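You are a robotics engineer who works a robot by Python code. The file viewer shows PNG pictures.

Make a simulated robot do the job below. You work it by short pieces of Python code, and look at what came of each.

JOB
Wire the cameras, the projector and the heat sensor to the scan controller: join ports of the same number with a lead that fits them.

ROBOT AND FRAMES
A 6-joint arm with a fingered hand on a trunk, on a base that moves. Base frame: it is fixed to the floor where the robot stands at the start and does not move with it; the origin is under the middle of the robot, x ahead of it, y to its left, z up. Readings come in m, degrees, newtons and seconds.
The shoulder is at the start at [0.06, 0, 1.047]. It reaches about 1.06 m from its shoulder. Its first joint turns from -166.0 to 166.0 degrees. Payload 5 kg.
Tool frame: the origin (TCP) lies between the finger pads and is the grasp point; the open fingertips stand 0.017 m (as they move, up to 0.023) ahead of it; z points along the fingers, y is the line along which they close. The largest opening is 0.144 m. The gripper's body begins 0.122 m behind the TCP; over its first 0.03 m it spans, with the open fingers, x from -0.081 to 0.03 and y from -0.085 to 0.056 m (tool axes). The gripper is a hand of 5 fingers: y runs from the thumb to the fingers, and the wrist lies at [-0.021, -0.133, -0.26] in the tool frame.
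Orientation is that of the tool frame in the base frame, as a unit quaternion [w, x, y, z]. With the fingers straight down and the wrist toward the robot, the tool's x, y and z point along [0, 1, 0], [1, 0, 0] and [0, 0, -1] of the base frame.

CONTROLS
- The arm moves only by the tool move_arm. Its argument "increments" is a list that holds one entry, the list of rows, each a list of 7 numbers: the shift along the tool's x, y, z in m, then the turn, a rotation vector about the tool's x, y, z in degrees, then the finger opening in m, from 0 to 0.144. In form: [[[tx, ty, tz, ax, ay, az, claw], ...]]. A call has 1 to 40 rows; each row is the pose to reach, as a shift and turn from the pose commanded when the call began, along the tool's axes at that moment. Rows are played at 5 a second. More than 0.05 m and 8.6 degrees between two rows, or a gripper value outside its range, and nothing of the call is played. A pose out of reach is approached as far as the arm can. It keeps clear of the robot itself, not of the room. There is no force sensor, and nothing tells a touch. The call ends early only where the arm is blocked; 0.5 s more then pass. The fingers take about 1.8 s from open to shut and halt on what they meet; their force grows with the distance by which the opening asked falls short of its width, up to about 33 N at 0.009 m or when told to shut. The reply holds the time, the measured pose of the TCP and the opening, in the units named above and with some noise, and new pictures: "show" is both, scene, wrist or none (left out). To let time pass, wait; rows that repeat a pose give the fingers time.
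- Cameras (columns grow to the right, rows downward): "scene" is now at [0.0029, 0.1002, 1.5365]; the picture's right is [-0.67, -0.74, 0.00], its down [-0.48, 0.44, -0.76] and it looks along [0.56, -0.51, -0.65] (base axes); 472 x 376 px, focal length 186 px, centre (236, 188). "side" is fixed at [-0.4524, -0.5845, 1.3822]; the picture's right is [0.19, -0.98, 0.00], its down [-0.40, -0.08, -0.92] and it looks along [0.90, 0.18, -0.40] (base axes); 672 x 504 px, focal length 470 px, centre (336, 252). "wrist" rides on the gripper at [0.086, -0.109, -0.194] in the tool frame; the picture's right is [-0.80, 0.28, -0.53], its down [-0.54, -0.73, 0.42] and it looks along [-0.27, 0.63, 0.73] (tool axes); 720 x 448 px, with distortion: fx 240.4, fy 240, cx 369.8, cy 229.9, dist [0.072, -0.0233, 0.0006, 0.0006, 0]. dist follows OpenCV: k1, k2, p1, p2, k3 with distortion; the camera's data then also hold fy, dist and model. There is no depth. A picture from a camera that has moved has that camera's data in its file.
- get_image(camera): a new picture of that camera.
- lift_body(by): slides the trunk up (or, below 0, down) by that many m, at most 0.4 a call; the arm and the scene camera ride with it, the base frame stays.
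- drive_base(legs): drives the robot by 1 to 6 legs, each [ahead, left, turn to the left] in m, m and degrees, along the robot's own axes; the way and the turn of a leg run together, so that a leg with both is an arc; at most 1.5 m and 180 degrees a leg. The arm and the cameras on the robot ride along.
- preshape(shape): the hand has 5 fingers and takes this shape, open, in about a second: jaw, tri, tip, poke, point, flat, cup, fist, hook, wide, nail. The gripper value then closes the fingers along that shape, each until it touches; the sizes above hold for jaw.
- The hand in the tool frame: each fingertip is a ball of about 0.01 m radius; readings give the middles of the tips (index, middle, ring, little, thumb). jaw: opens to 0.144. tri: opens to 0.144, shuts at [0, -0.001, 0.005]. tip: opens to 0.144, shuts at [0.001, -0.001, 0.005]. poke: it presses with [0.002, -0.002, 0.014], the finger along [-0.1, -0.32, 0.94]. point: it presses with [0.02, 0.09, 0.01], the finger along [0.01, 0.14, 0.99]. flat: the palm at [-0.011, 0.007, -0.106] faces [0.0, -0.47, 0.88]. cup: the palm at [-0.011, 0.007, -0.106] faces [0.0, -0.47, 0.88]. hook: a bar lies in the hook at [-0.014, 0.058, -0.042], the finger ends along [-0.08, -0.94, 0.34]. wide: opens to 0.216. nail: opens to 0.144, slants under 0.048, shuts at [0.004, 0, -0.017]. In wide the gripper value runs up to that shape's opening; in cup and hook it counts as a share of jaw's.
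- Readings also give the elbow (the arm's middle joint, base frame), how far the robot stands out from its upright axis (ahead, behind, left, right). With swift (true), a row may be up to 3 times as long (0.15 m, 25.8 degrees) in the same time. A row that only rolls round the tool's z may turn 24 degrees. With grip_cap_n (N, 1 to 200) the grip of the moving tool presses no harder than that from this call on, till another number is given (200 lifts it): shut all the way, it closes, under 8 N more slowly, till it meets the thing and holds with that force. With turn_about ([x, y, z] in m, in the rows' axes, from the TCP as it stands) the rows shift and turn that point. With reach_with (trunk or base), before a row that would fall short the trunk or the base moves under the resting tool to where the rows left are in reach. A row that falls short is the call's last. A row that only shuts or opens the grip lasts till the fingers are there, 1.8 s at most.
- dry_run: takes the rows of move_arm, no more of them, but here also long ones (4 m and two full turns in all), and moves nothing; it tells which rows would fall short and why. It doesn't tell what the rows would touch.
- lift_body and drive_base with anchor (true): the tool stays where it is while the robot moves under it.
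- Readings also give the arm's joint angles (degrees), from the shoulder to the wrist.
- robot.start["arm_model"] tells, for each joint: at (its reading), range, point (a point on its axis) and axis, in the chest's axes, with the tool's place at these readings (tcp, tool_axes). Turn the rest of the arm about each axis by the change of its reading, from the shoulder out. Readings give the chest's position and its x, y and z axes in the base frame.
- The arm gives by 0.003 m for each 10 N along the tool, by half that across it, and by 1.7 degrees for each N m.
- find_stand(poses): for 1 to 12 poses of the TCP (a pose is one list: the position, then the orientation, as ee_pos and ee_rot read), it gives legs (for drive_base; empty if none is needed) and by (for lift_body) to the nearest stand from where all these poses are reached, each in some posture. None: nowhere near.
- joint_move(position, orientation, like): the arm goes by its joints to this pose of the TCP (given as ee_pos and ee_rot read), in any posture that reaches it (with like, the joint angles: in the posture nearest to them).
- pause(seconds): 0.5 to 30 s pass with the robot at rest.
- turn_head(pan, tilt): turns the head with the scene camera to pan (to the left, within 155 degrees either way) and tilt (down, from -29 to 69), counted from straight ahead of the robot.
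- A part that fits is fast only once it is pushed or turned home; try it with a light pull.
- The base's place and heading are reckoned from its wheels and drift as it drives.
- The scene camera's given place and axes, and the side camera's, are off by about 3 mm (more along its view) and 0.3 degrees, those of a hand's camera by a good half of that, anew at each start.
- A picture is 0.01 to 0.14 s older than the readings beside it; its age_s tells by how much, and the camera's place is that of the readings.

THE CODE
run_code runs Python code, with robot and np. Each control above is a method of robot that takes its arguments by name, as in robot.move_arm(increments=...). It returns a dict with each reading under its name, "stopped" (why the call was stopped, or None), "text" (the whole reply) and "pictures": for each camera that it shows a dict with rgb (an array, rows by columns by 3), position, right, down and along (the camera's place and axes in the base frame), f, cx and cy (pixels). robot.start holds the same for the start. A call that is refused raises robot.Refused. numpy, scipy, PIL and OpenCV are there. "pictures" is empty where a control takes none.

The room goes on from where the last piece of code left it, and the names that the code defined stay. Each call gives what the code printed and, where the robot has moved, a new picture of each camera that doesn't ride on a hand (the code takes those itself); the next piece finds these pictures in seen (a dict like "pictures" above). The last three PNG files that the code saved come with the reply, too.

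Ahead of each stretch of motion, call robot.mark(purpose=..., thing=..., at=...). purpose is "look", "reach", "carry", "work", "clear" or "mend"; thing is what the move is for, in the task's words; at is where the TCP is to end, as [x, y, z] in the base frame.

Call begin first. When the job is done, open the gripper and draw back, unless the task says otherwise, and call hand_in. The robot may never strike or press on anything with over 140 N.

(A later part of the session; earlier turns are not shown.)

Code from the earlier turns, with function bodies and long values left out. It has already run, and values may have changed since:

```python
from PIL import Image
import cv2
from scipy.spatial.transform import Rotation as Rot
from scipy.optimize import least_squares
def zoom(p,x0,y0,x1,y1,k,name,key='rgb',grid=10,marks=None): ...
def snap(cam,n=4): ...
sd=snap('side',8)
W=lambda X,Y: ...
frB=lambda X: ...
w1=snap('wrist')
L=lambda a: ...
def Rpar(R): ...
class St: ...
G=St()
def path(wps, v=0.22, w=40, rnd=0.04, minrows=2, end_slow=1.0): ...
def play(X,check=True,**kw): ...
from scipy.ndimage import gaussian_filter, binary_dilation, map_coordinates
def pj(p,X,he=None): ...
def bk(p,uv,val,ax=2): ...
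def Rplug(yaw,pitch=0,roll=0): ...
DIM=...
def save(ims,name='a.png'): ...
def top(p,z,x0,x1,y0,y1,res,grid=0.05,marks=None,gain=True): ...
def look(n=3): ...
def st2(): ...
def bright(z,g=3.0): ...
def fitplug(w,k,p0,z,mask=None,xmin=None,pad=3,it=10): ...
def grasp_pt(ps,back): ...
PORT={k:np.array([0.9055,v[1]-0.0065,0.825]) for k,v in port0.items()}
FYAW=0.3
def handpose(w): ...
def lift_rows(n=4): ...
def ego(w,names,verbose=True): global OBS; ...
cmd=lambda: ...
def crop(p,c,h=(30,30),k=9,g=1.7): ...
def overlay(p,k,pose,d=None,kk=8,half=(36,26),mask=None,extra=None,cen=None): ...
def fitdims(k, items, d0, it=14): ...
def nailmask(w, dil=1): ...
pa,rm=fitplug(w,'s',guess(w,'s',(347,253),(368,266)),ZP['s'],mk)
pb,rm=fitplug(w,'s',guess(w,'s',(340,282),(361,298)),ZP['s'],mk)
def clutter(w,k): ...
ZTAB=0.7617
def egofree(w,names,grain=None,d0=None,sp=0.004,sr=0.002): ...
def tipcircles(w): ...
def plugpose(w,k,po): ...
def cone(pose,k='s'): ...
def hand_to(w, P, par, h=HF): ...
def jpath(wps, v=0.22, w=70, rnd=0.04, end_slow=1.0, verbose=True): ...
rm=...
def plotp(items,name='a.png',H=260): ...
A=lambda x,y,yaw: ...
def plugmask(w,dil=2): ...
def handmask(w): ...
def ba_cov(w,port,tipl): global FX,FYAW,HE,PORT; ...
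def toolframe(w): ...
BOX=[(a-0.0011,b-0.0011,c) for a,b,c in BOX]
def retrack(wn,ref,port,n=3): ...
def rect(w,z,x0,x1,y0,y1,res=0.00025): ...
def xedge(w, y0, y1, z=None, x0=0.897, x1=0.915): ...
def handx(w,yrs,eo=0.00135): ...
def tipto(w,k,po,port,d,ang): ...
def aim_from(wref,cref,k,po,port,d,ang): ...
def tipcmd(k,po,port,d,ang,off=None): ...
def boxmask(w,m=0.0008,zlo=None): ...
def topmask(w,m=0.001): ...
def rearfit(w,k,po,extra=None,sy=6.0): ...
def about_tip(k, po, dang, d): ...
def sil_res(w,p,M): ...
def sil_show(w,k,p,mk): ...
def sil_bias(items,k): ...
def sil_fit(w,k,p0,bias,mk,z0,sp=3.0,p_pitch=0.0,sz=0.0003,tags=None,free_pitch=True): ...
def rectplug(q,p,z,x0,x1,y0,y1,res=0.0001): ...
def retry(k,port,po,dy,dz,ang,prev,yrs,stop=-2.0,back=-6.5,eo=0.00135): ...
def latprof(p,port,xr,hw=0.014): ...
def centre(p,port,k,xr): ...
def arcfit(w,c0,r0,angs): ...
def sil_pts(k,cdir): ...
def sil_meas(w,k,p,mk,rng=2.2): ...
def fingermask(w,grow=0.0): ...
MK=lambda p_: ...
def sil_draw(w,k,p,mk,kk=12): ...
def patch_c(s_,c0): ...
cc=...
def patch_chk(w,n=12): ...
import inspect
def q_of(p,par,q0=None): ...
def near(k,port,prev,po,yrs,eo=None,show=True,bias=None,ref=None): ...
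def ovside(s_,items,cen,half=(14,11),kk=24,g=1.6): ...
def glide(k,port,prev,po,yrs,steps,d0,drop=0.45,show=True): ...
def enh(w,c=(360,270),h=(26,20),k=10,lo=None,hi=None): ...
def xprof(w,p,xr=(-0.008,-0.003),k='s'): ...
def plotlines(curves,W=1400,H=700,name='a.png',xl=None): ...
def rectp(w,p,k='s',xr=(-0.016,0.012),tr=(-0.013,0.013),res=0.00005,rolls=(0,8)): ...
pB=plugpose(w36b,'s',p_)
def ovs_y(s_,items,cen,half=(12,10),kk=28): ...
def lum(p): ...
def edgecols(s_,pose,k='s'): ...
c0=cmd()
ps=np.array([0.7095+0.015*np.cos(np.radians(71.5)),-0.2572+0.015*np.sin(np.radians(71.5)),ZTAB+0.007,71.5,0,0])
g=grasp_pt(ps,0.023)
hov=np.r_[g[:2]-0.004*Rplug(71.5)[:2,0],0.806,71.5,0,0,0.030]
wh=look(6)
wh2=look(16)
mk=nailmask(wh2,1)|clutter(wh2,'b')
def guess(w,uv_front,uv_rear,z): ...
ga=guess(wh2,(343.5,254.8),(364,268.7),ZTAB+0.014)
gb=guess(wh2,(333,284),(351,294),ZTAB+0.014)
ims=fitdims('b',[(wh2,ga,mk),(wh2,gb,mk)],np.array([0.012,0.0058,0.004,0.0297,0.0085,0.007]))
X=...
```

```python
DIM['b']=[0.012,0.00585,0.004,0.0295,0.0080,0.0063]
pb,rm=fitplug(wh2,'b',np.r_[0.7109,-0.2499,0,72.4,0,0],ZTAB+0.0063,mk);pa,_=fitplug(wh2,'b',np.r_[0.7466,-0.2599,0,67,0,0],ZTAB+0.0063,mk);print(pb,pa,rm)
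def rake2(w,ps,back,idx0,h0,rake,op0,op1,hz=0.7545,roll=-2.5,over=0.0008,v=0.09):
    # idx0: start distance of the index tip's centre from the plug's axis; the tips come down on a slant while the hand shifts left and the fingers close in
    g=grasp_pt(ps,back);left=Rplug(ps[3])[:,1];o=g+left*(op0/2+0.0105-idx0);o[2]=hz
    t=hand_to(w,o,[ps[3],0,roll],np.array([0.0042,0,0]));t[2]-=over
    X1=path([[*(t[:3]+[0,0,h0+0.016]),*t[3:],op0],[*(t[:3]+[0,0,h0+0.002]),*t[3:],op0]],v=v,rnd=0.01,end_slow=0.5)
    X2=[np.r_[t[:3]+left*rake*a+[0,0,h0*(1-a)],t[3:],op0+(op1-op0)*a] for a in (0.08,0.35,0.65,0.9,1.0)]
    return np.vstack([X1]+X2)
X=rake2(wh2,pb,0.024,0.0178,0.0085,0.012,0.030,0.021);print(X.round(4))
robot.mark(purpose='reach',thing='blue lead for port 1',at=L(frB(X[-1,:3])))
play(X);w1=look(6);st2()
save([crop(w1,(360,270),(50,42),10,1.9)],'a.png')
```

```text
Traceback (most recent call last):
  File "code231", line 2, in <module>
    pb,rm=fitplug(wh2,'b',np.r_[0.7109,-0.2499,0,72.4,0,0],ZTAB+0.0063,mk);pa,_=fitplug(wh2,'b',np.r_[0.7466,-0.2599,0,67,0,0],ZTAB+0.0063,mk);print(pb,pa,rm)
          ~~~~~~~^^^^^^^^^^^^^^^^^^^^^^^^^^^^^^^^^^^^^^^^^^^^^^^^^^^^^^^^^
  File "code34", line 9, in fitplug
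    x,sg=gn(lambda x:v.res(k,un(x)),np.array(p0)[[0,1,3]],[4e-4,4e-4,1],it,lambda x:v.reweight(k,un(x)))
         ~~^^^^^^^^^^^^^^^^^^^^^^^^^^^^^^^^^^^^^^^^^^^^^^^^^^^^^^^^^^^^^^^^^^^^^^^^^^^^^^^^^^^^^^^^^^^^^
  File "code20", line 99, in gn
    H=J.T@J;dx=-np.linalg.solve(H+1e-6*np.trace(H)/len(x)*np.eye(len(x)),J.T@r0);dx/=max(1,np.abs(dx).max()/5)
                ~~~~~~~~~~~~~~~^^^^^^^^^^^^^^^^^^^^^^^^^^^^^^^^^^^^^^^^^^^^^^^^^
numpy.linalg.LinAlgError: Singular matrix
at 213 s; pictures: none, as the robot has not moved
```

```python
zb=ZTAB+0.0063
pb,rm=fitplug(wh2,'b',np.r_[0.7109,-0.2499,zb,72.4,0,0],zb,mk);pa,_=fitplug(wh2,'b',np.r_[0.7466,-0.2599,zb,67,0,0],zb,mk);print(pb,pa,rm)
def rake2(w,ps,back,idx0,h0,rake,op0,op1,hz=0.7545,roll=-2.5,over=0.0008,v=0.09):
    # idx0: start distance of the index tip's centre from the plug's axis; the tips come down on a slant while the hand shifts left and the fingers close in
    g=grasp_pt(ps,back);left=Rplug(ps[3])[:,1];o=g+left*(op0/2+0.0105-idx0);o[2]=hz
    t=hand_to(w,o,[ps[3],0,roll],np.array([0.0042,0,0]));t[2]-=over
    X1=path([[*(t[:3]+[0,0,h0+0.016]),*t[3:],op0],[*(t[:3]+[0,0,h0+0.002]),*t[3:],op0]],v=v,rnd=0.01,end_slow=0.5)
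    X2=[np.r_[t[:3]+left*rake*a+[0,0,h0*(1-a)],t[3:],op0+(op1-op0)*a] for a in (0.08,0.35,0.65,0.9,1.0)]
    return np.vstack([X1]+X2)
X=rake2(wh2,pb,0.024,0.0178,0.0085,0.012,0.030,0.021);print(X.round(4))
assert abs(pb[0]-0.711)<0.002 and abs(pb[1]+0.25)<0.002
robot.mark(purpose='reach',thing='blue lead for port 1',at=L(frB(X[-1,:3])))
play(X);w1=look(6);st2()
save([crop(w1,(360,270),(50,42),10,1.9)],'a.png')
```

```text
[ 0.7109 -0.2498  0.768  72.4744  0.      0.    ] [ 0.7463 -0.2594  0.768  67.6403  0.      0.    ] (5.43, 5.63)
[[ 0.7043 -0.2691  0.8035 71.5782 -0.0098 -0.2389  0.03  ]
 [ 0.7002 -0.2708  0.796  71.813  -0.0391 -0.9557  0.03  ]
 [ 0.6936 -0.2735  0.7836 72.1898 -0.0863 -2.1063  0.03  ]
 [ 0.691  -0.2746  0.7701 72.3408 -0.1051 -2.5672  0.03  ]
 [ 0.691  -0.2746  0.7652 72.3408 -0.1051 -2.5672  0.03  ]
 [ 0.6901 -0.2743  0.7626 72.3408 -0.1051 -2.5672  0.0293]
 [ 0.687  -0.2733  0.7603 72.3408 -0.1051 -2.5672  0.0268]
 [ 0.6835 -0.2723  0.7577 72.3408 -0.1051 -2.5672  0.0242]
 [ 0.6807 -0.2714  0.7556 72.3408 -0.1051 -2.5672  0.0219]
 [ 0.6795 -0.271   0.7547 72.3408 -0.1051 -2.5672  0.021 ]]
t 215.6 tcp [ 0.6825 -0.2722  0.7584] [72.2  -0.23 -3.26] dev mm [ 3.  -1.2  3.6] [-0.14 -0.13 -0.69] open 0.022 tips [  4.2  19.1 -17.8   2.6 -19.9 -18.5]
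at 216 s; pictures: scene, side, a.png
```

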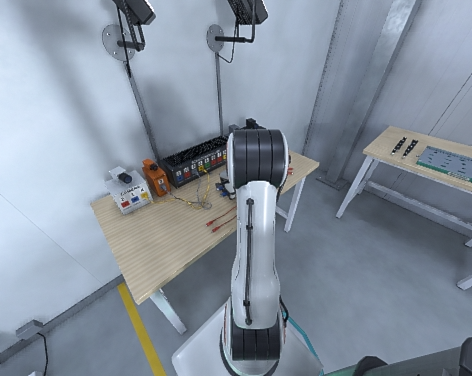

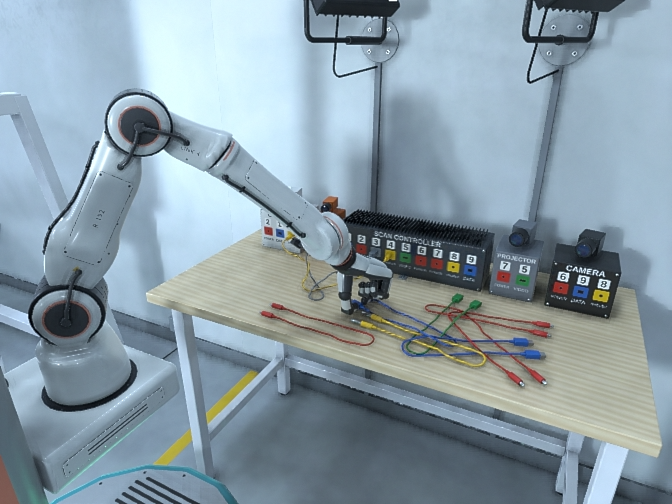

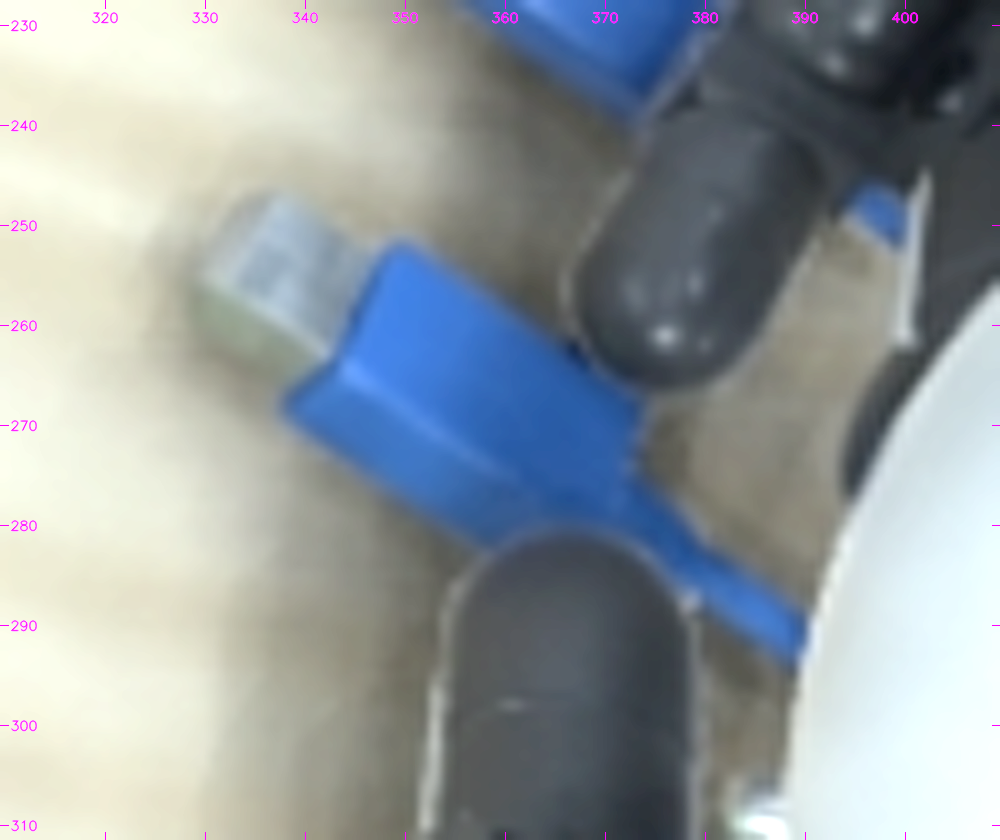

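```python
w1['corr']=wh2['corr'].copy();ob=egofree(w1,['C1','C2','C5','C6'])
o,R=handpose(w1);print('hand',o,Rpar(R@np.diag([1,-1,-1.])))
mk1=nailmask(w1,1)|clutter(w1,'b')
g0=guess(w1,(346.5,257.5),(372,274),ZTAB+0.0126);p1,rm=fitplug(w1,'b',np.r_[g0[0],g0[1],zb,g0[2],0,0],zb,mk1);print(p1,rm,'in hand',(R.T@(p1[:3]-o)*1000).round(1))
save([overlay(w1,'b',p1,kk=10,half=(40,30)),cv2.resize(crop(w1,(370,230),(60,45),8,1.9),(800,600))],'a.png')
print((R.T@(pa[:3]-o)*1000).round(1))
```

```text
145 corr [ 0.86 -0.76 -0.32] [ 0.06  0.   -0.02] sig [0.503  0.6293 0.6393] res [ 0.  -0.1  0.2  0.1 -0.3  0. ]
hand [ 0.6842 -0.2728  0.7578] [72.1911 -0.1098 -3.2691]
[ 0.6939 -0.2439  0.768  70.4547  0.      0.    ] (5.48, 4.08) in hand [30.5 -0.9 10.2]
[ 31.8 -55.5   7.1]
at 216 s; pictures: a.png
```

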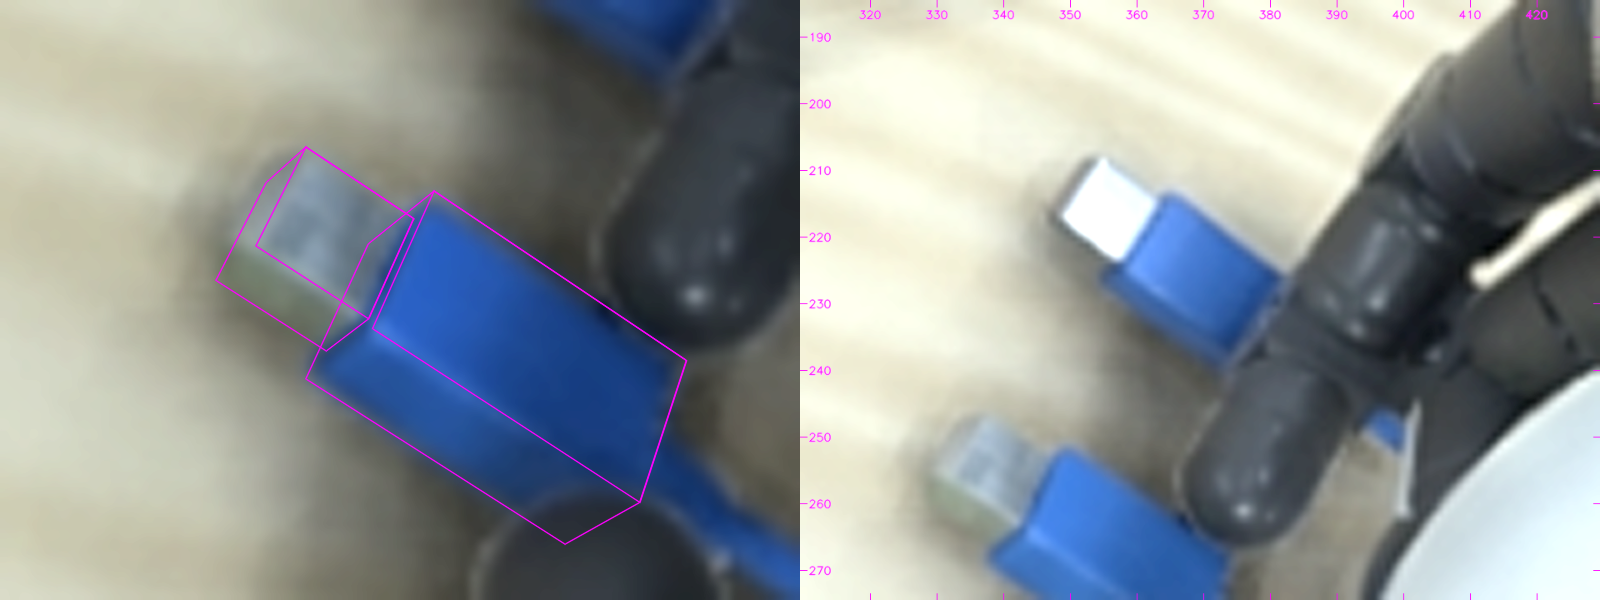

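```python
Rl=Rplug(72.3);c0=cmd()
play([np.r_[c0[:3]+Rl@np.array(d)/1000,71.5,0,-3,0.021] for d in ((0.5,-1.2,2.5),(3,-1.8,3.8),(5.6,-1.8,3.6))])
w2=look(6);st2();ob=egofree(w2,['C1','C2','C5','C6']);o,R=handpose(w2);print('hand',o,Rpar(R@np.diag([1,-1,-1.])))
mk1=nailmask(w2,1)|clutter(w2,'b');DIM['b'][3]=0.0287
p2,rm=fitplug(w2,'b',p1,zb,mk1);print(p2,rm,'in hand',(R.T@(p2[:3]-o)*1000).round(1))
save([overlay(w2,'b',p2,kk=10,half=(40,30))],'a.png')
```

```text
t 217.3 tcp [ 0.6836 -0.2658  0.7585] [71.67  0.   -3.18] dev mm [0.7 0.4 0.2] [ 0.17  0.   -0.18] open 0.0209 tips [  3.8  21.1 -15.7   3.6 -21.9 -18. ]
146 corr [ 1.49 -1.38 -0.43] [ 0.04 -0.    0.  ] sig [0.5172 0.6185 0.6367] res [ 0.  -0.1  0.3  0.4 -0.4 -0.3]
hand [ 0.686  -0.2671  0.7579] [71.6719  0.1066 -3.1968]
[ 0.6932 -0.2438  0.768  70.5549  0.      0.    ] (5.45, 4.81) in hand [24.4 -0.  10.1]
at 217 s; pictures: scene, side, a.png
```

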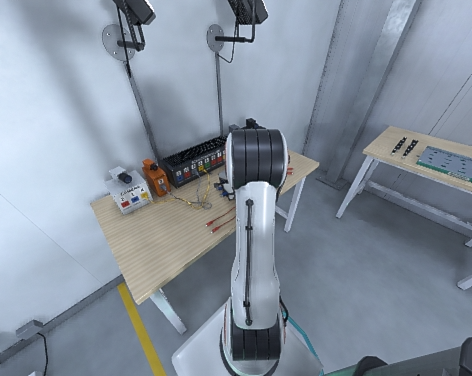

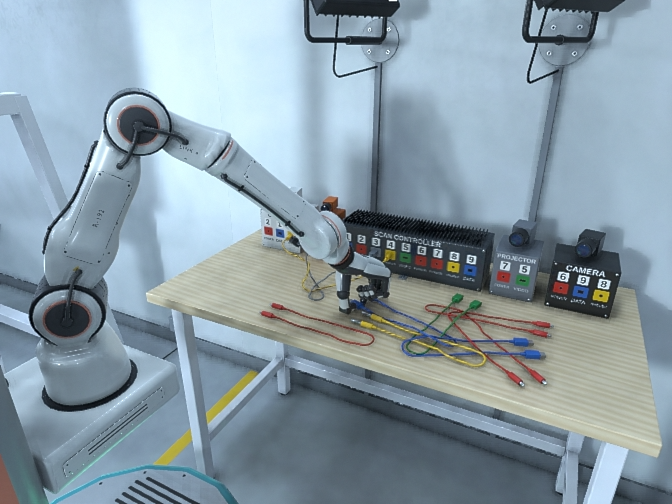

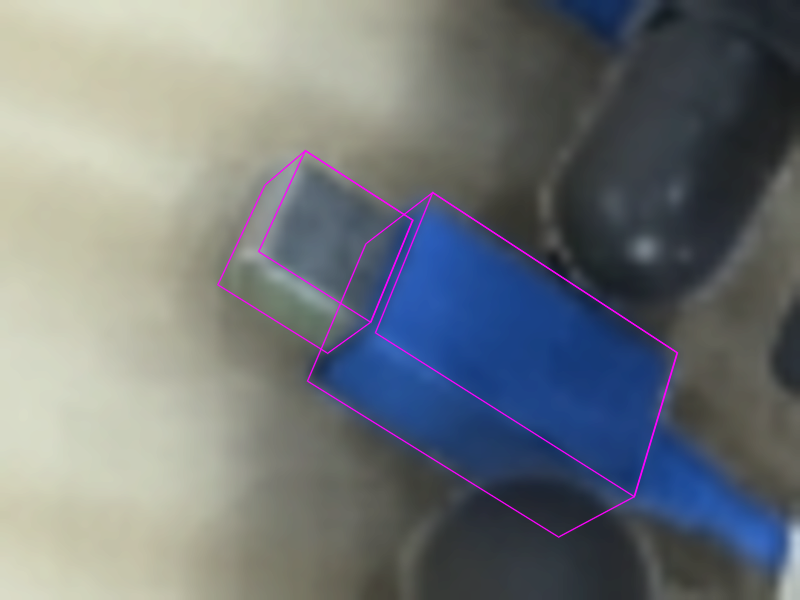

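```python
play([np.r_[cmd(),0.0]],grip_cap_n=5)
play([np.r_[cmd(),0.0]],grip_cap_n=14)
w3=look(8);st2();ob=egofree(w3,['C1','C2','C5','C6']);o,R=handpose(w3);print('hand',o,Rpar(R@np.diag([1,-1,-1.])))
p3,rm=fitplug(w3,'b',p2,zb,nailmask(w3,1)|clutter(w3,'b'));print(p3,rm,'in hand',(R.T@(p3[:3]-o)*1000).round(2))
save([crop(w2,(360,270),(34,28),10,1.9),crop(w3,(360,270),(34,28),10,1.9)],'a.png')
```

```text
t 218.9 tcp [ 0.6834 -0.2656  0.7565] [71.69 -0.01 -2.87] dev mm [ 0.5  0.6 -1.9] [ 0.19 -0.01  0.13] open 0.0118 tips [  5.   14.8 -15.3   3.1 -16.4 -18. ]
147 corr [ 1.57 -1.14  0.47] [ 0.03 -0.   -0.  ] sig [0.5158 0.6159 0.635 ] res [ 0.  -0.1  0.3  0.2 -0.3 -0.1]
hand [ 0.6859 -0.2667  0.7568] [71.6975  0.0844 -2.8889]
[ 0.6907 -0.2432  0.768  74.3989  0.      0.    ] (5.46, 4.66) in hand [23.81  2.25 11.31]
at 219 s; pictures: scene, side, a.png
```

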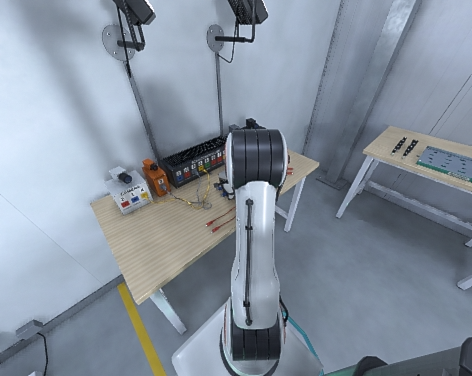

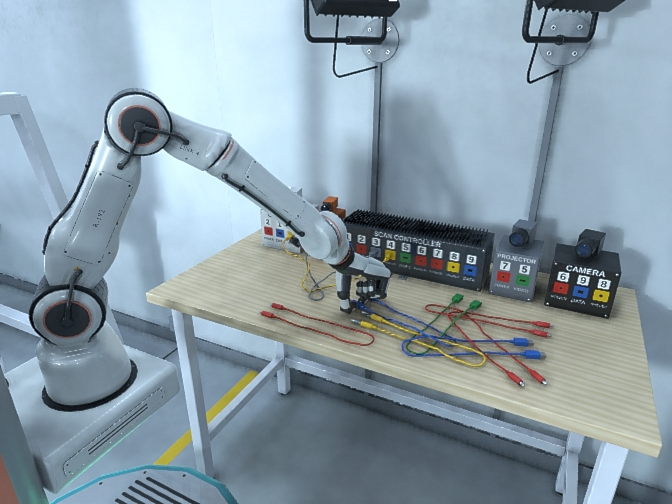

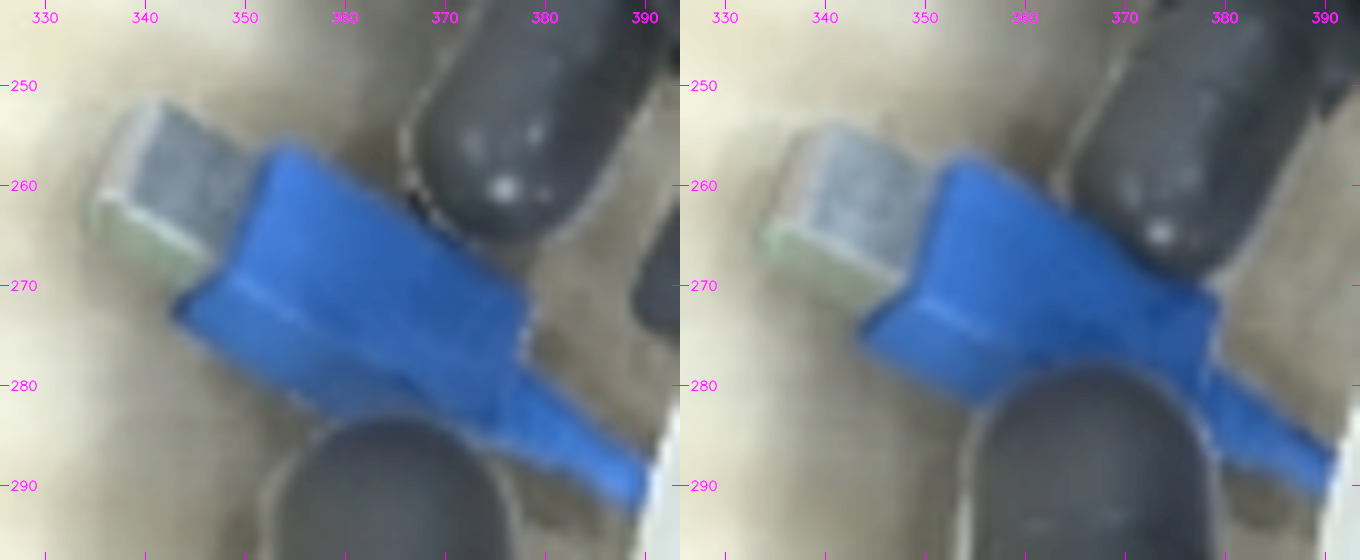

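```python
def inhand(w,pB_):
    o,R=handpose(w);a=Rot.from_matrix(R.T@Rplug(*pB_[3:])).as_euler('ZYX',degrees=True);return np.r_[R.T@(pB_[:3]-o),a[0],-a[1],a[2]]
po0=inhand(w3,p3);print(po0)
OFF=np.array([0.001,-0.0008,-0.0005])
t_=tipcmd('b',po0,'L1',(-105,0,0),(0,0,0));print(t_)
robot.mark(purpose='carry',thing='blue lead to port 1 of the left camera',at=L(frB(t_[:3])))
play(lift_rows(3))
X=jpath([[*(G.cp+[0.003,0.01,0.05]),*G.cpar,0],[0.725,-0.06,0.86,30,0,-3,0],[0.745,0.10,0.825,t_[3]+3,t_[4],t_[5],0],[*t_,0]],v=0.2,rnd=[0.03,0.08,0.03])
play(X);ws=look(8);st2()
Image.fromarray(ws['rgb']).resize((1440,896),Image.LANCZOS).save('a.png')
save([crop(w3,(360,270),(34,28),10,1.9),crop(ws,(360,270),(34,28),10,1.9)],'b.png')
```

```text
[0.0238 0.0022 0.0113 2.698  0.0517 2.8896]
[ 0.7639  0.1135  0.8105 -2.5045 -0.1381 -3.1041]
rows 21 max turn 7.2 tilt -1.0 5.0 roll -3.0 10.0 {'err': np.float64(0.0001), 'smin': np.float64(0.043), 'dq': array([ 6.,  5.,  0.,  6.,  8.,  9., 11.]), 'q': array([-17.,  33.,   0.,  85., -67.,  96.,  93.]), 'lo': array([-17.,  11.,   0.,  85., -67.,  22., -73.]), 'hi': array([ 41.,  33.,   0., 112.,  45.,  96.,  93.])}
t 224.6 tcp [0.7646 0.1148 0.811 ] [-2.16 -0.25 -3.1 ] dev mm [0.8 1.3 0.5] [ 0.34 -0.12  0.01] open 0.0111 tips [  5.   14.8 -15.3   3.7 -16.9 -18.6]
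at 225 s; pictures: scene, side, a.png, b.png
```

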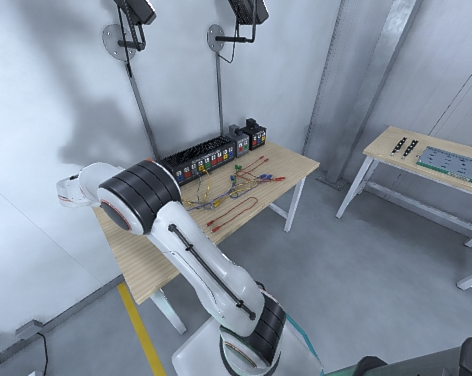

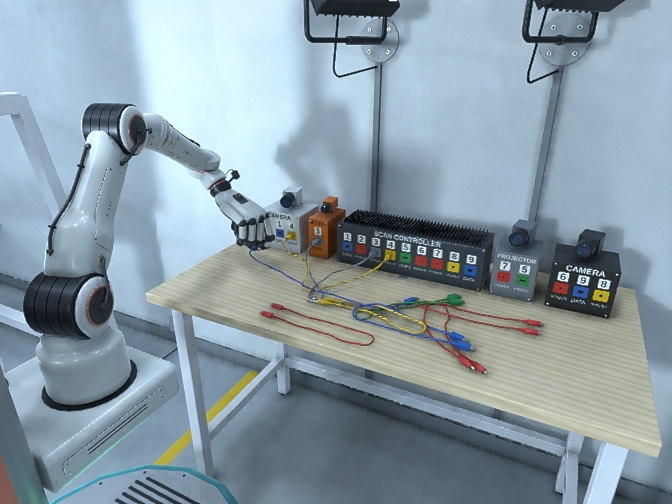

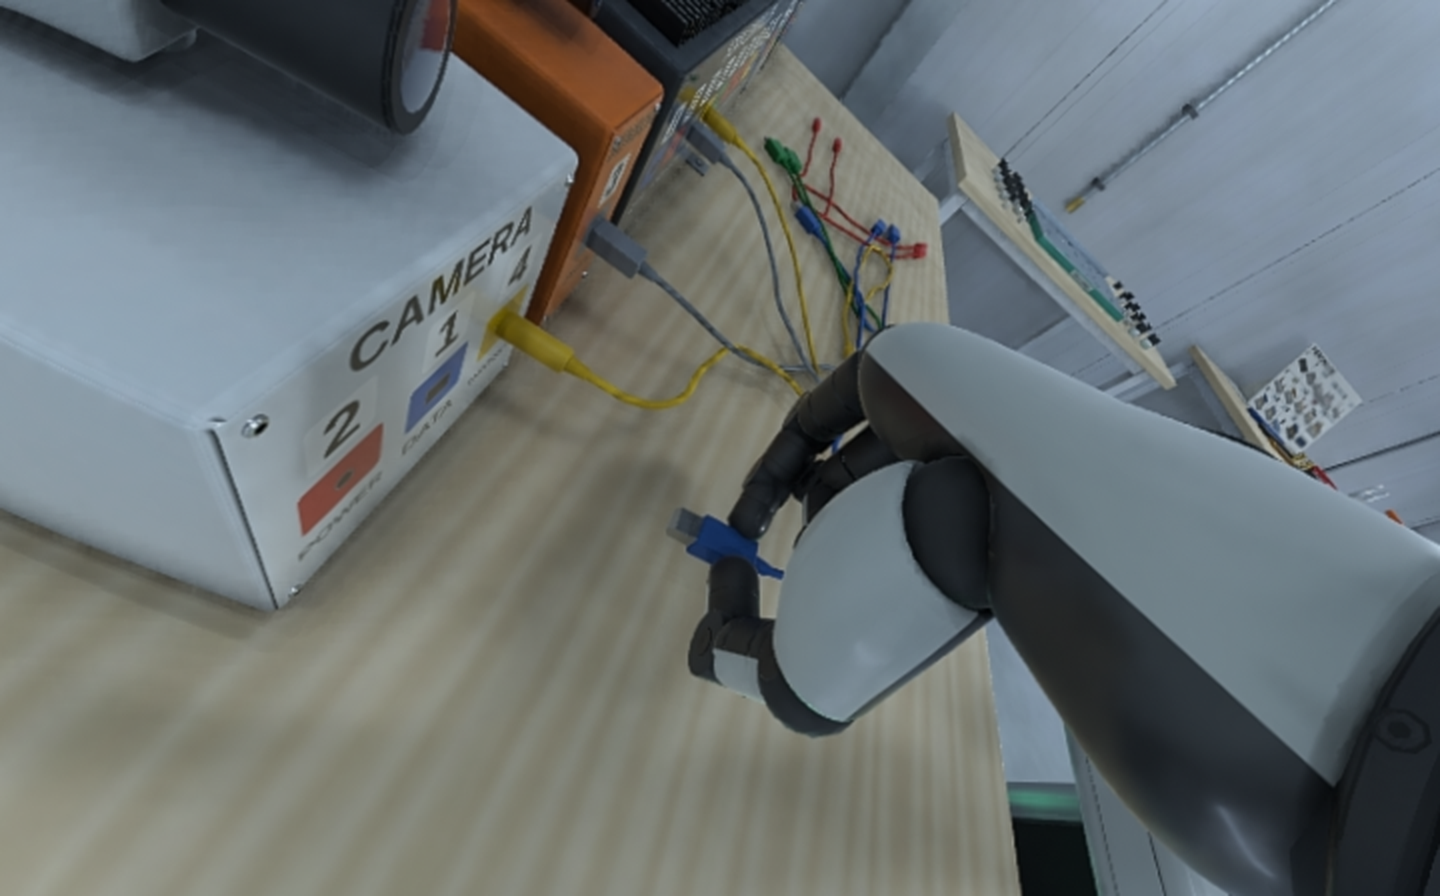

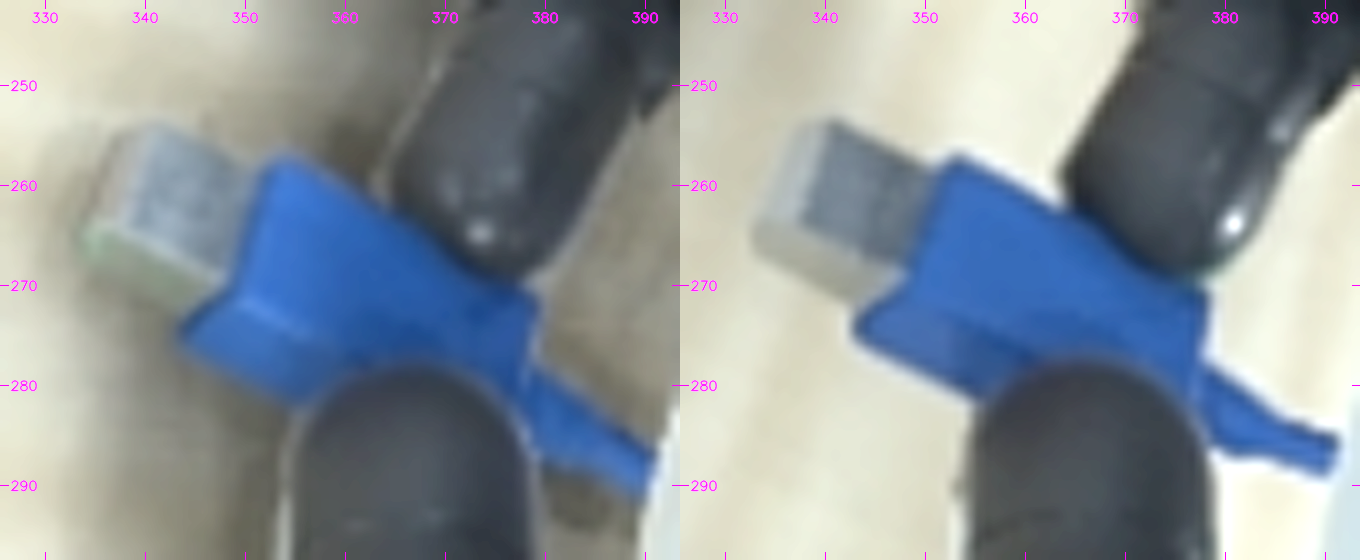

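```python
s3=snap('side',16);s3['corr']=sd['corr'].copy()
Image.fromarray(top(s3,ZTAB+0.004,0.48,0.92,-0.85,0.25,0.0007)).save('a.png')
Image.fromarray(bright(zoom(s3,280,270,520,385,7,None,grid=0),1.15)).save('b.png')
Image.fromarray(bright(zoom(ws,370,50,480,200,7,None,grid=0),1.8)).save('c.png')
```

```text
at 225 s; pictures: a.png, b.png, c.png
```

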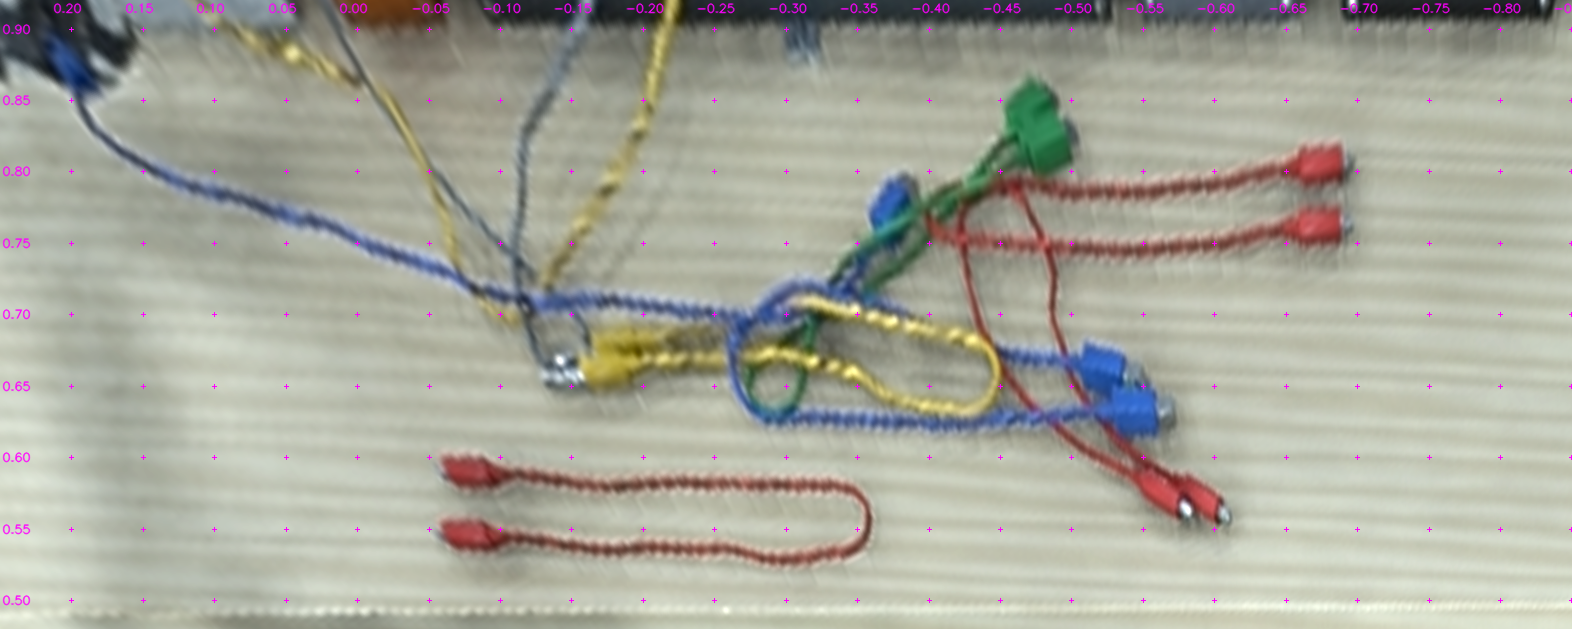

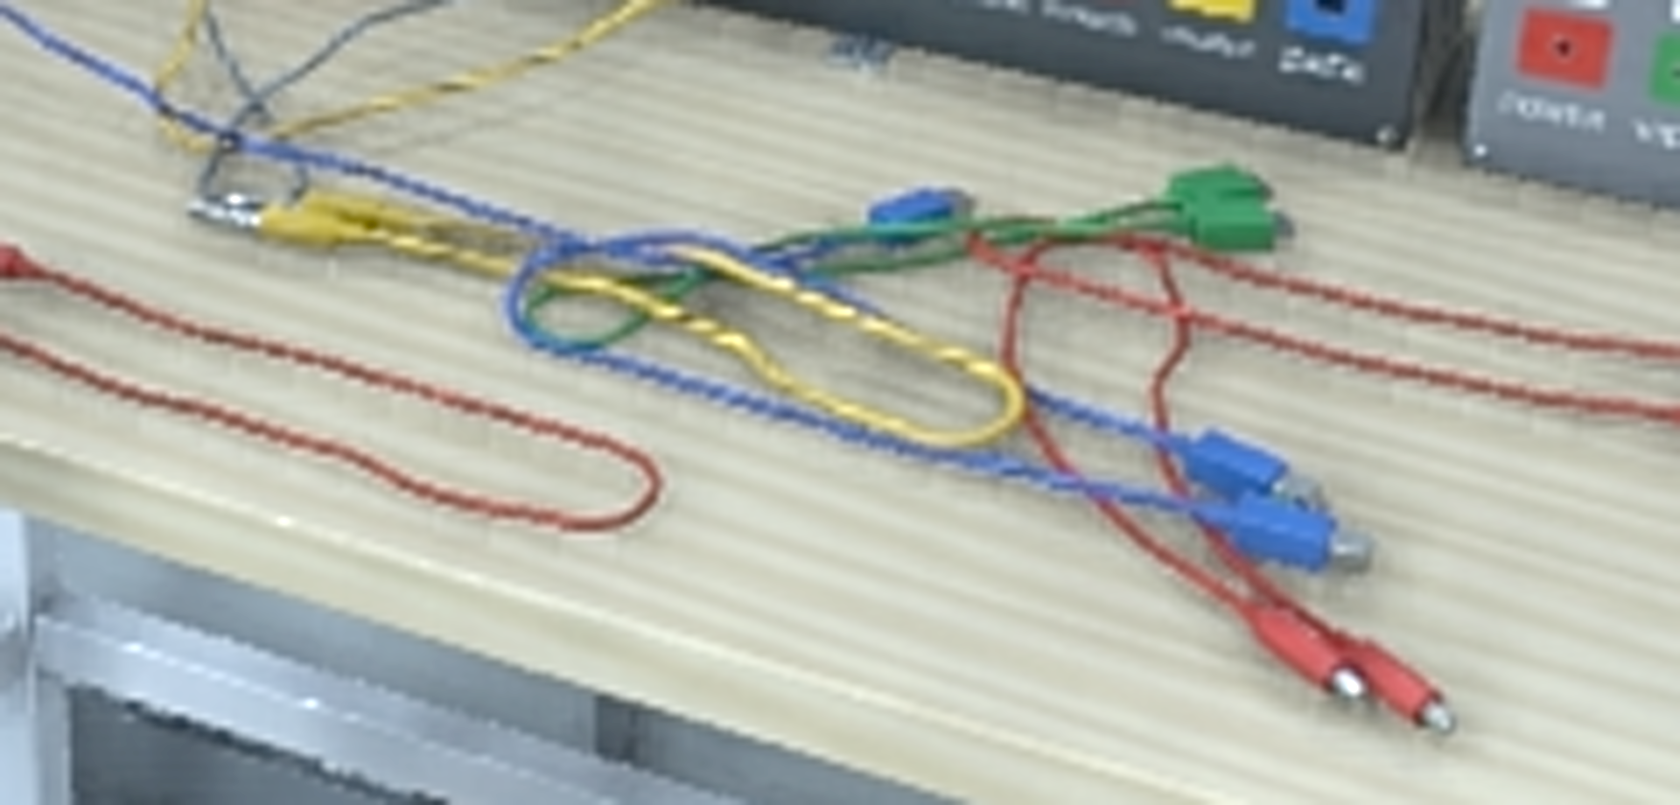

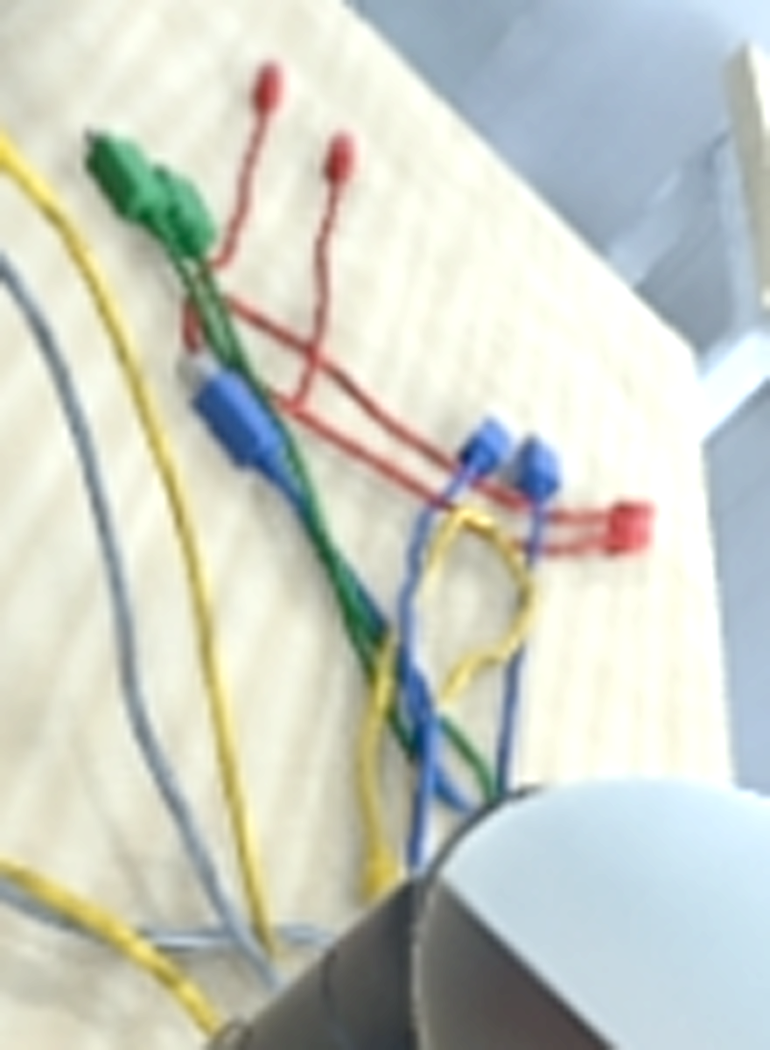

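```python
P0=dict(PORT)
ego(ws,['L1','L2'])
print({k:((PORT[k]-P0[k])*1000).round(2) for k in ('L1','L2','L4','C1','C2')})
print('hand-cmd',((handpose(ws)[0]-G.cp)*1000).round(2))
print(BOX)
mkh=nailmask(ws,1)
pf=sil_fit(ws,'b',po0,None,mkh,0.0113,sp=0.01,p_pitch=0)
pf=sil_fit(ws,'b',pf,None,mkh,0.0113,sp=0.01,p_pitch=0)
save([overlay(toolframe(ws),'b',pf,kk=14,half=(34,26),cen=(360,272),extra=cone(pf,'b')),cv2.resize(crop(ws,(215,195),(30,28),12,1.7),(780,728))],'a.png')
```

```text
resid [('L1', [-0.01, -0.01], 0.12), ('L2', [0.01, 0.0], 0.1)]
corr mm [-0.01 -0.32 -0.04] [-0.005  0.     0.008] face [0.9065 0.3518 0.8212] [45.09 45.97 47.69 44.93]
{'L1': array([ 0.17,  0.12, -0.09]), 'L2': array([ 0.18,  0.15, -0.09]), 'L4': array([ 0.17,  0.09, -0.09]), 'C1': array([ 0.15, -0.01, -0.09]), 'C2': array([ 0.14, -0.02, -0.09])}
hand-cmd [1.05 0.05 0.34]
[(0.1879, 0.0419, 0.8915), (0.009899999999999999, -0.0571, 0.8915), (-0.0881, -0.5271, 0.8915), (-0.1061, -0.5091, 0.9065), (-0.5521, -0.6571, 0.8915), (-0.6890999999999999, -0.8371, 0.8915), (0.27690000000000003, -0.9061, 0.7633)]
sil [24.67  2.56 11.3 ] [ 3.59 -0.  ] tip [36.64  3.31 11.3 ] n 33 sig [0.08 0.06 0.12 0.01] rms 3.34
sil [24.66  2.56 11.3 ] [ 3.59 -0.  ] tip [36.64  3.31 11.3 ] n 33 sig [0.08 0.06 0.12 0.01] rms 3.33
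at 225 s; pictures: a.png
```

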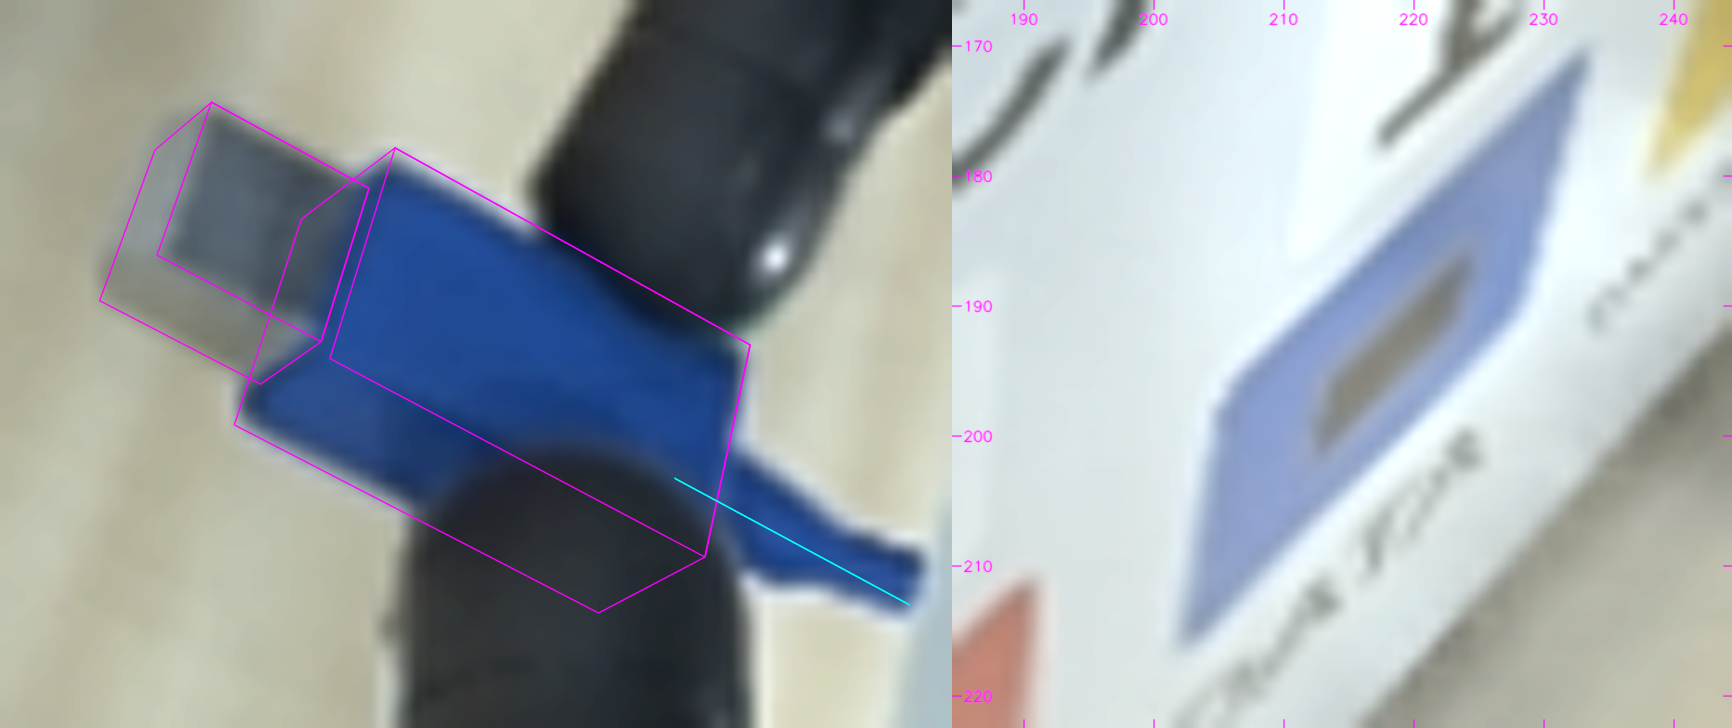

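```python
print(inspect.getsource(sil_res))
def sil_show(w,k,p,mk):
    M=sil_meas(w,k,p,mk);r=sil_res(w,p,M);d={}
    for m,e in zip(M,r):
        if m is not None: d.setdefault(m[3],[]).append(round(float(e),2))
    print(d)
sil_show(ws,'b',pf,mkh)
def blueness(w):
    im=w['rgb'].astype(np.float32);return (im[...,2]-im[...,0])/(im.sum(2)/3+10)
def ecc(wa,wb,f,box=(330,248,385,290),mask=None):
    a=f(wa).astype(np.float32);b=f(wb).astype(np.float32);m=np.zeros(a.shape,np.uint8);m[box[1]:box[3],box[0]:box[2]]=1
    if mask is not None: m[mask]=0
    W=np.eye(2,3,dtype=np.float32);cc,W=cv2.findTransformECC(a,b,W,cv2.MOTION_EUCLIDEAN,(3,100,1e-6),m,1);return cc,W
cc,W=ecc(w3,ws,blueness,mask=nailmask(ws,0));print(cc,np.degrees(np.arctan2(W[1,0],W[0,0])),[(W@[u,v,1]-[u,v]).round(2) for u,v in ((337,260),(350,267),(365,274))])
print(tipcircles(w3),tipcircles(ws))
s3=snap('side',20);s3['corr']=sd['corr'].copy();pB=plugpose(ws,'b',pf);print(pB);edgecols(s3,pB,'b');save(ovs_y(s3,[('b',pB)],pj(s3,pB[:3]-[0.03,0,0]))+ovside(s3,[('b',pB)],pj(s3,pB[:3]-[0.03,0,0]),(8,10),28)[1:],'a.png');patch_chk(ws)
```

```text
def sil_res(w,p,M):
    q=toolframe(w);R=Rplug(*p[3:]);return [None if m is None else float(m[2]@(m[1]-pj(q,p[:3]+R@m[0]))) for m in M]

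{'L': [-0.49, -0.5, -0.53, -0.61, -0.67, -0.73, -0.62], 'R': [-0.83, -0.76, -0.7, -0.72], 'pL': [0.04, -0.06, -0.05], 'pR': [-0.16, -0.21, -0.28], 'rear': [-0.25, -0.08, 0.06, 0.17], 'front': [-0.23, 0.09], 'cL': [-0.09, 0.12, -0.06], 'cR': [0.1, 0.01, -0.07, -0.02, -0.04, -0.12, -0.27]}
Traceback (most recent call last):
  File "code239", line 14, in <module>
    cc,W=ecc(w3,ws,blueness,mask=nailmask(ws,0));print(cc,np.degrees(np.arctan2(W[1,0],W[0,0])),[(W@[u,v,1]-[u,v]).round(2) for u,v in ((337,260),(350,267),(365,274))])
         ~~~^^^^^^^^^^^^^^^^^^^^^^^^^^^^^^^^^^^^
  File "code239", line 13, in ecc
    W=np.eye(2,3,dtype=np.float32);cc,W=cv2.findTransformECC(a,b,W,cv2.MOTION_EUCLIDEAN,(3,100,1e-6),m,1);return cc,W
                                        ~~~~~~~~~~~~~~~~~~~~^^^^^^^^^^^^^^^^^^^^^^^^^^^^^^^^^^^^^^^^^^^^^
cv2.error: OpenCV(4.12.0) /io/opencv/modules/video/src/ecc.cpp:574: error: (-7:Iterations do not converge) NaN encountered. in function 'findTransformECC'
at 225 s; pictures: none, as the robot has not moved
```

```python
DIM['b']=[0.012,0.0058,0.0039,0.0287,0.0075,0.0058];HH={'b':0.006,'s':0.0052,'g':0.0055,'y':0.0064,'r':0.006}
def align(wa,wb,f,box=(330,248,385,290),mask=None,c=(355,268)):
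    a=gaussian_filter(f(wa).astype(np.float32),0.7);b=gaussian_filter(f(wb).astype(np.float32),0.7);m=np.zeros(a.shape,bool);m[box[1]:box[3],box[0]:box[2]]=1
    if mask is not None: m&=~mask
    V,U=np.nonzero(m);from scipy.ndimage import map_coordinates
    def r(x):
        u=U+x[0]-x[2]*(V-c[1]);v=V+x[1]+x[2]*(U-c[0]);B=map_coordinates(b,[v,u],order=3);A_=np.stack([B,np.ones(len(B))],1);return A_@np.linalg.lstsq(A_,a[m],rcond=None)[0]-a[m]
    x=least_squares(r,[0,0,0],x_scale=[1,1,0.03],diff_step=None,loss='soft_l1',f_scale=0.05).x;print('shift',x[:2].round(2),'turn',np.degrees(x[2]).round(2));return x
align(w3,ws,blueness,mask=nailmask(ws,0))
print(tipcircles(w3),tipcircles(ws))
po0[2]=0.011
for it in range(2): pf=sil_fit(ws,'b',np.r_[pf[:2],0.011,pf[3],0,2.9],None,mkh,0.011,sp=0.01,p_pitch=0)
sil_show(ws,'b',pf,mkh);print(sil_fit(ws,'b',pf,None,mkh,0.011,sp=5,p_pitch=0))
s3=snap('side',20);s3['corr']=sd['corr'].copy();pB=plugpose(ws,'b',pf);print(pB);edgecols(s3,pB,'b');save(ovs_y(s3,[('b',pB)],pj(s3,pB[:3]-[0.03,0,0]))+ovside(s3,[('b',pB)],pj(s3,pB[:3]-[0.03,0,0]),(8,10),28)[1:],'a.png');patch_chk(ws)
```

```text
shift [0. 0.] turn 0.0
[[374.6762 259.574 ]
 [366.4993 289.7319]] [[374.7565 259.5372]
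 [365.8496 289.0206]]
sil [24.28  2.46 11.  ] [ 3.58 -0.  ] tip [36.26  3.21 11.  ] n 31 sig [0.1  0.04 0.11 0.01] rms 1.48
sil [24.28  2.46 11.  ] [ 3.59 -0.  ] tip [36.26  3.21 11.  ] n 31 sig [0.1  0.04 0.11 0.01] rms 1.47
{'L': [0.23, 0.2, 0.14, 0.08, 0.04, -0.04], 'R': [0.05, 0.14, 0.17, 0.14], 'pL': [0.08, -0.05, -0.02], 'pR': [0.07, 0.0, -0.08], 'rear': [-0.03, 0.1, 0.22, 0.25], 'front': [0.41, 0.54], 'cL': [0.06, -0.27], 'cR': [0.15, 0.06, -0.0, 0.05, 0.01, -0.09, -0.23]}
sil [24.35  2.14 10.42] [ 2.66 -1.63] tip [36.33  2.7  10.08] n 32 sig [0.1  0.29 0.84 1.48] rms 1.38
[ 0.0243  0.0021  0.0104  2.6614 -1.6265  2.9   ]
[ 0.7893  0.1157  0.8216  1.4175 -0.3766 -0.2133]
rear-left-top, front-left-top, rear-right-top, rear-left-bottom [[250.75, 246.34], [256.22, 243.04], [254.95, 247.18], [251.03, 249.91]]
     247 248 249 250 251 252 253 254 255 256 257 258 259
240:  42  85 101 146 163 152 101  70  29  28  62  71 117
241:  46  47  48  70  78  57  37  32  34  39  33  36  45
242:  47  46  49  40  36  32  35  39  41  22  25  37  35
243:  53  57  55  47  37  38  43  50  51  25  27  38  37
244:  56  57  58  49  44  55  57  44  31  29  35  35  39
245:  51  57  58  43  39  30  45  63  40  35  36  40  58
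246:  66  36  32  29  51  70  70  63  56  47  41  47  47
247: 132  75  30  23  53  66  59  66  54  45  44  76  88
248: 175 165  83  48  57  55  41  45  47  38  83 153 153
249: 160 169 161 121  75  43  30  27  46  38  57 106 134
250: 157 162 166  92  61  87  89  72  71 110  94  84  96
251: 166 170 114  66 150 163 161 160 147 163 166 169 171
252: 157 166  83  88 174 163 155 153 150 149 149 152 155
patch [0.15 0.21] 95
at 225 s; pictures: a.png
```

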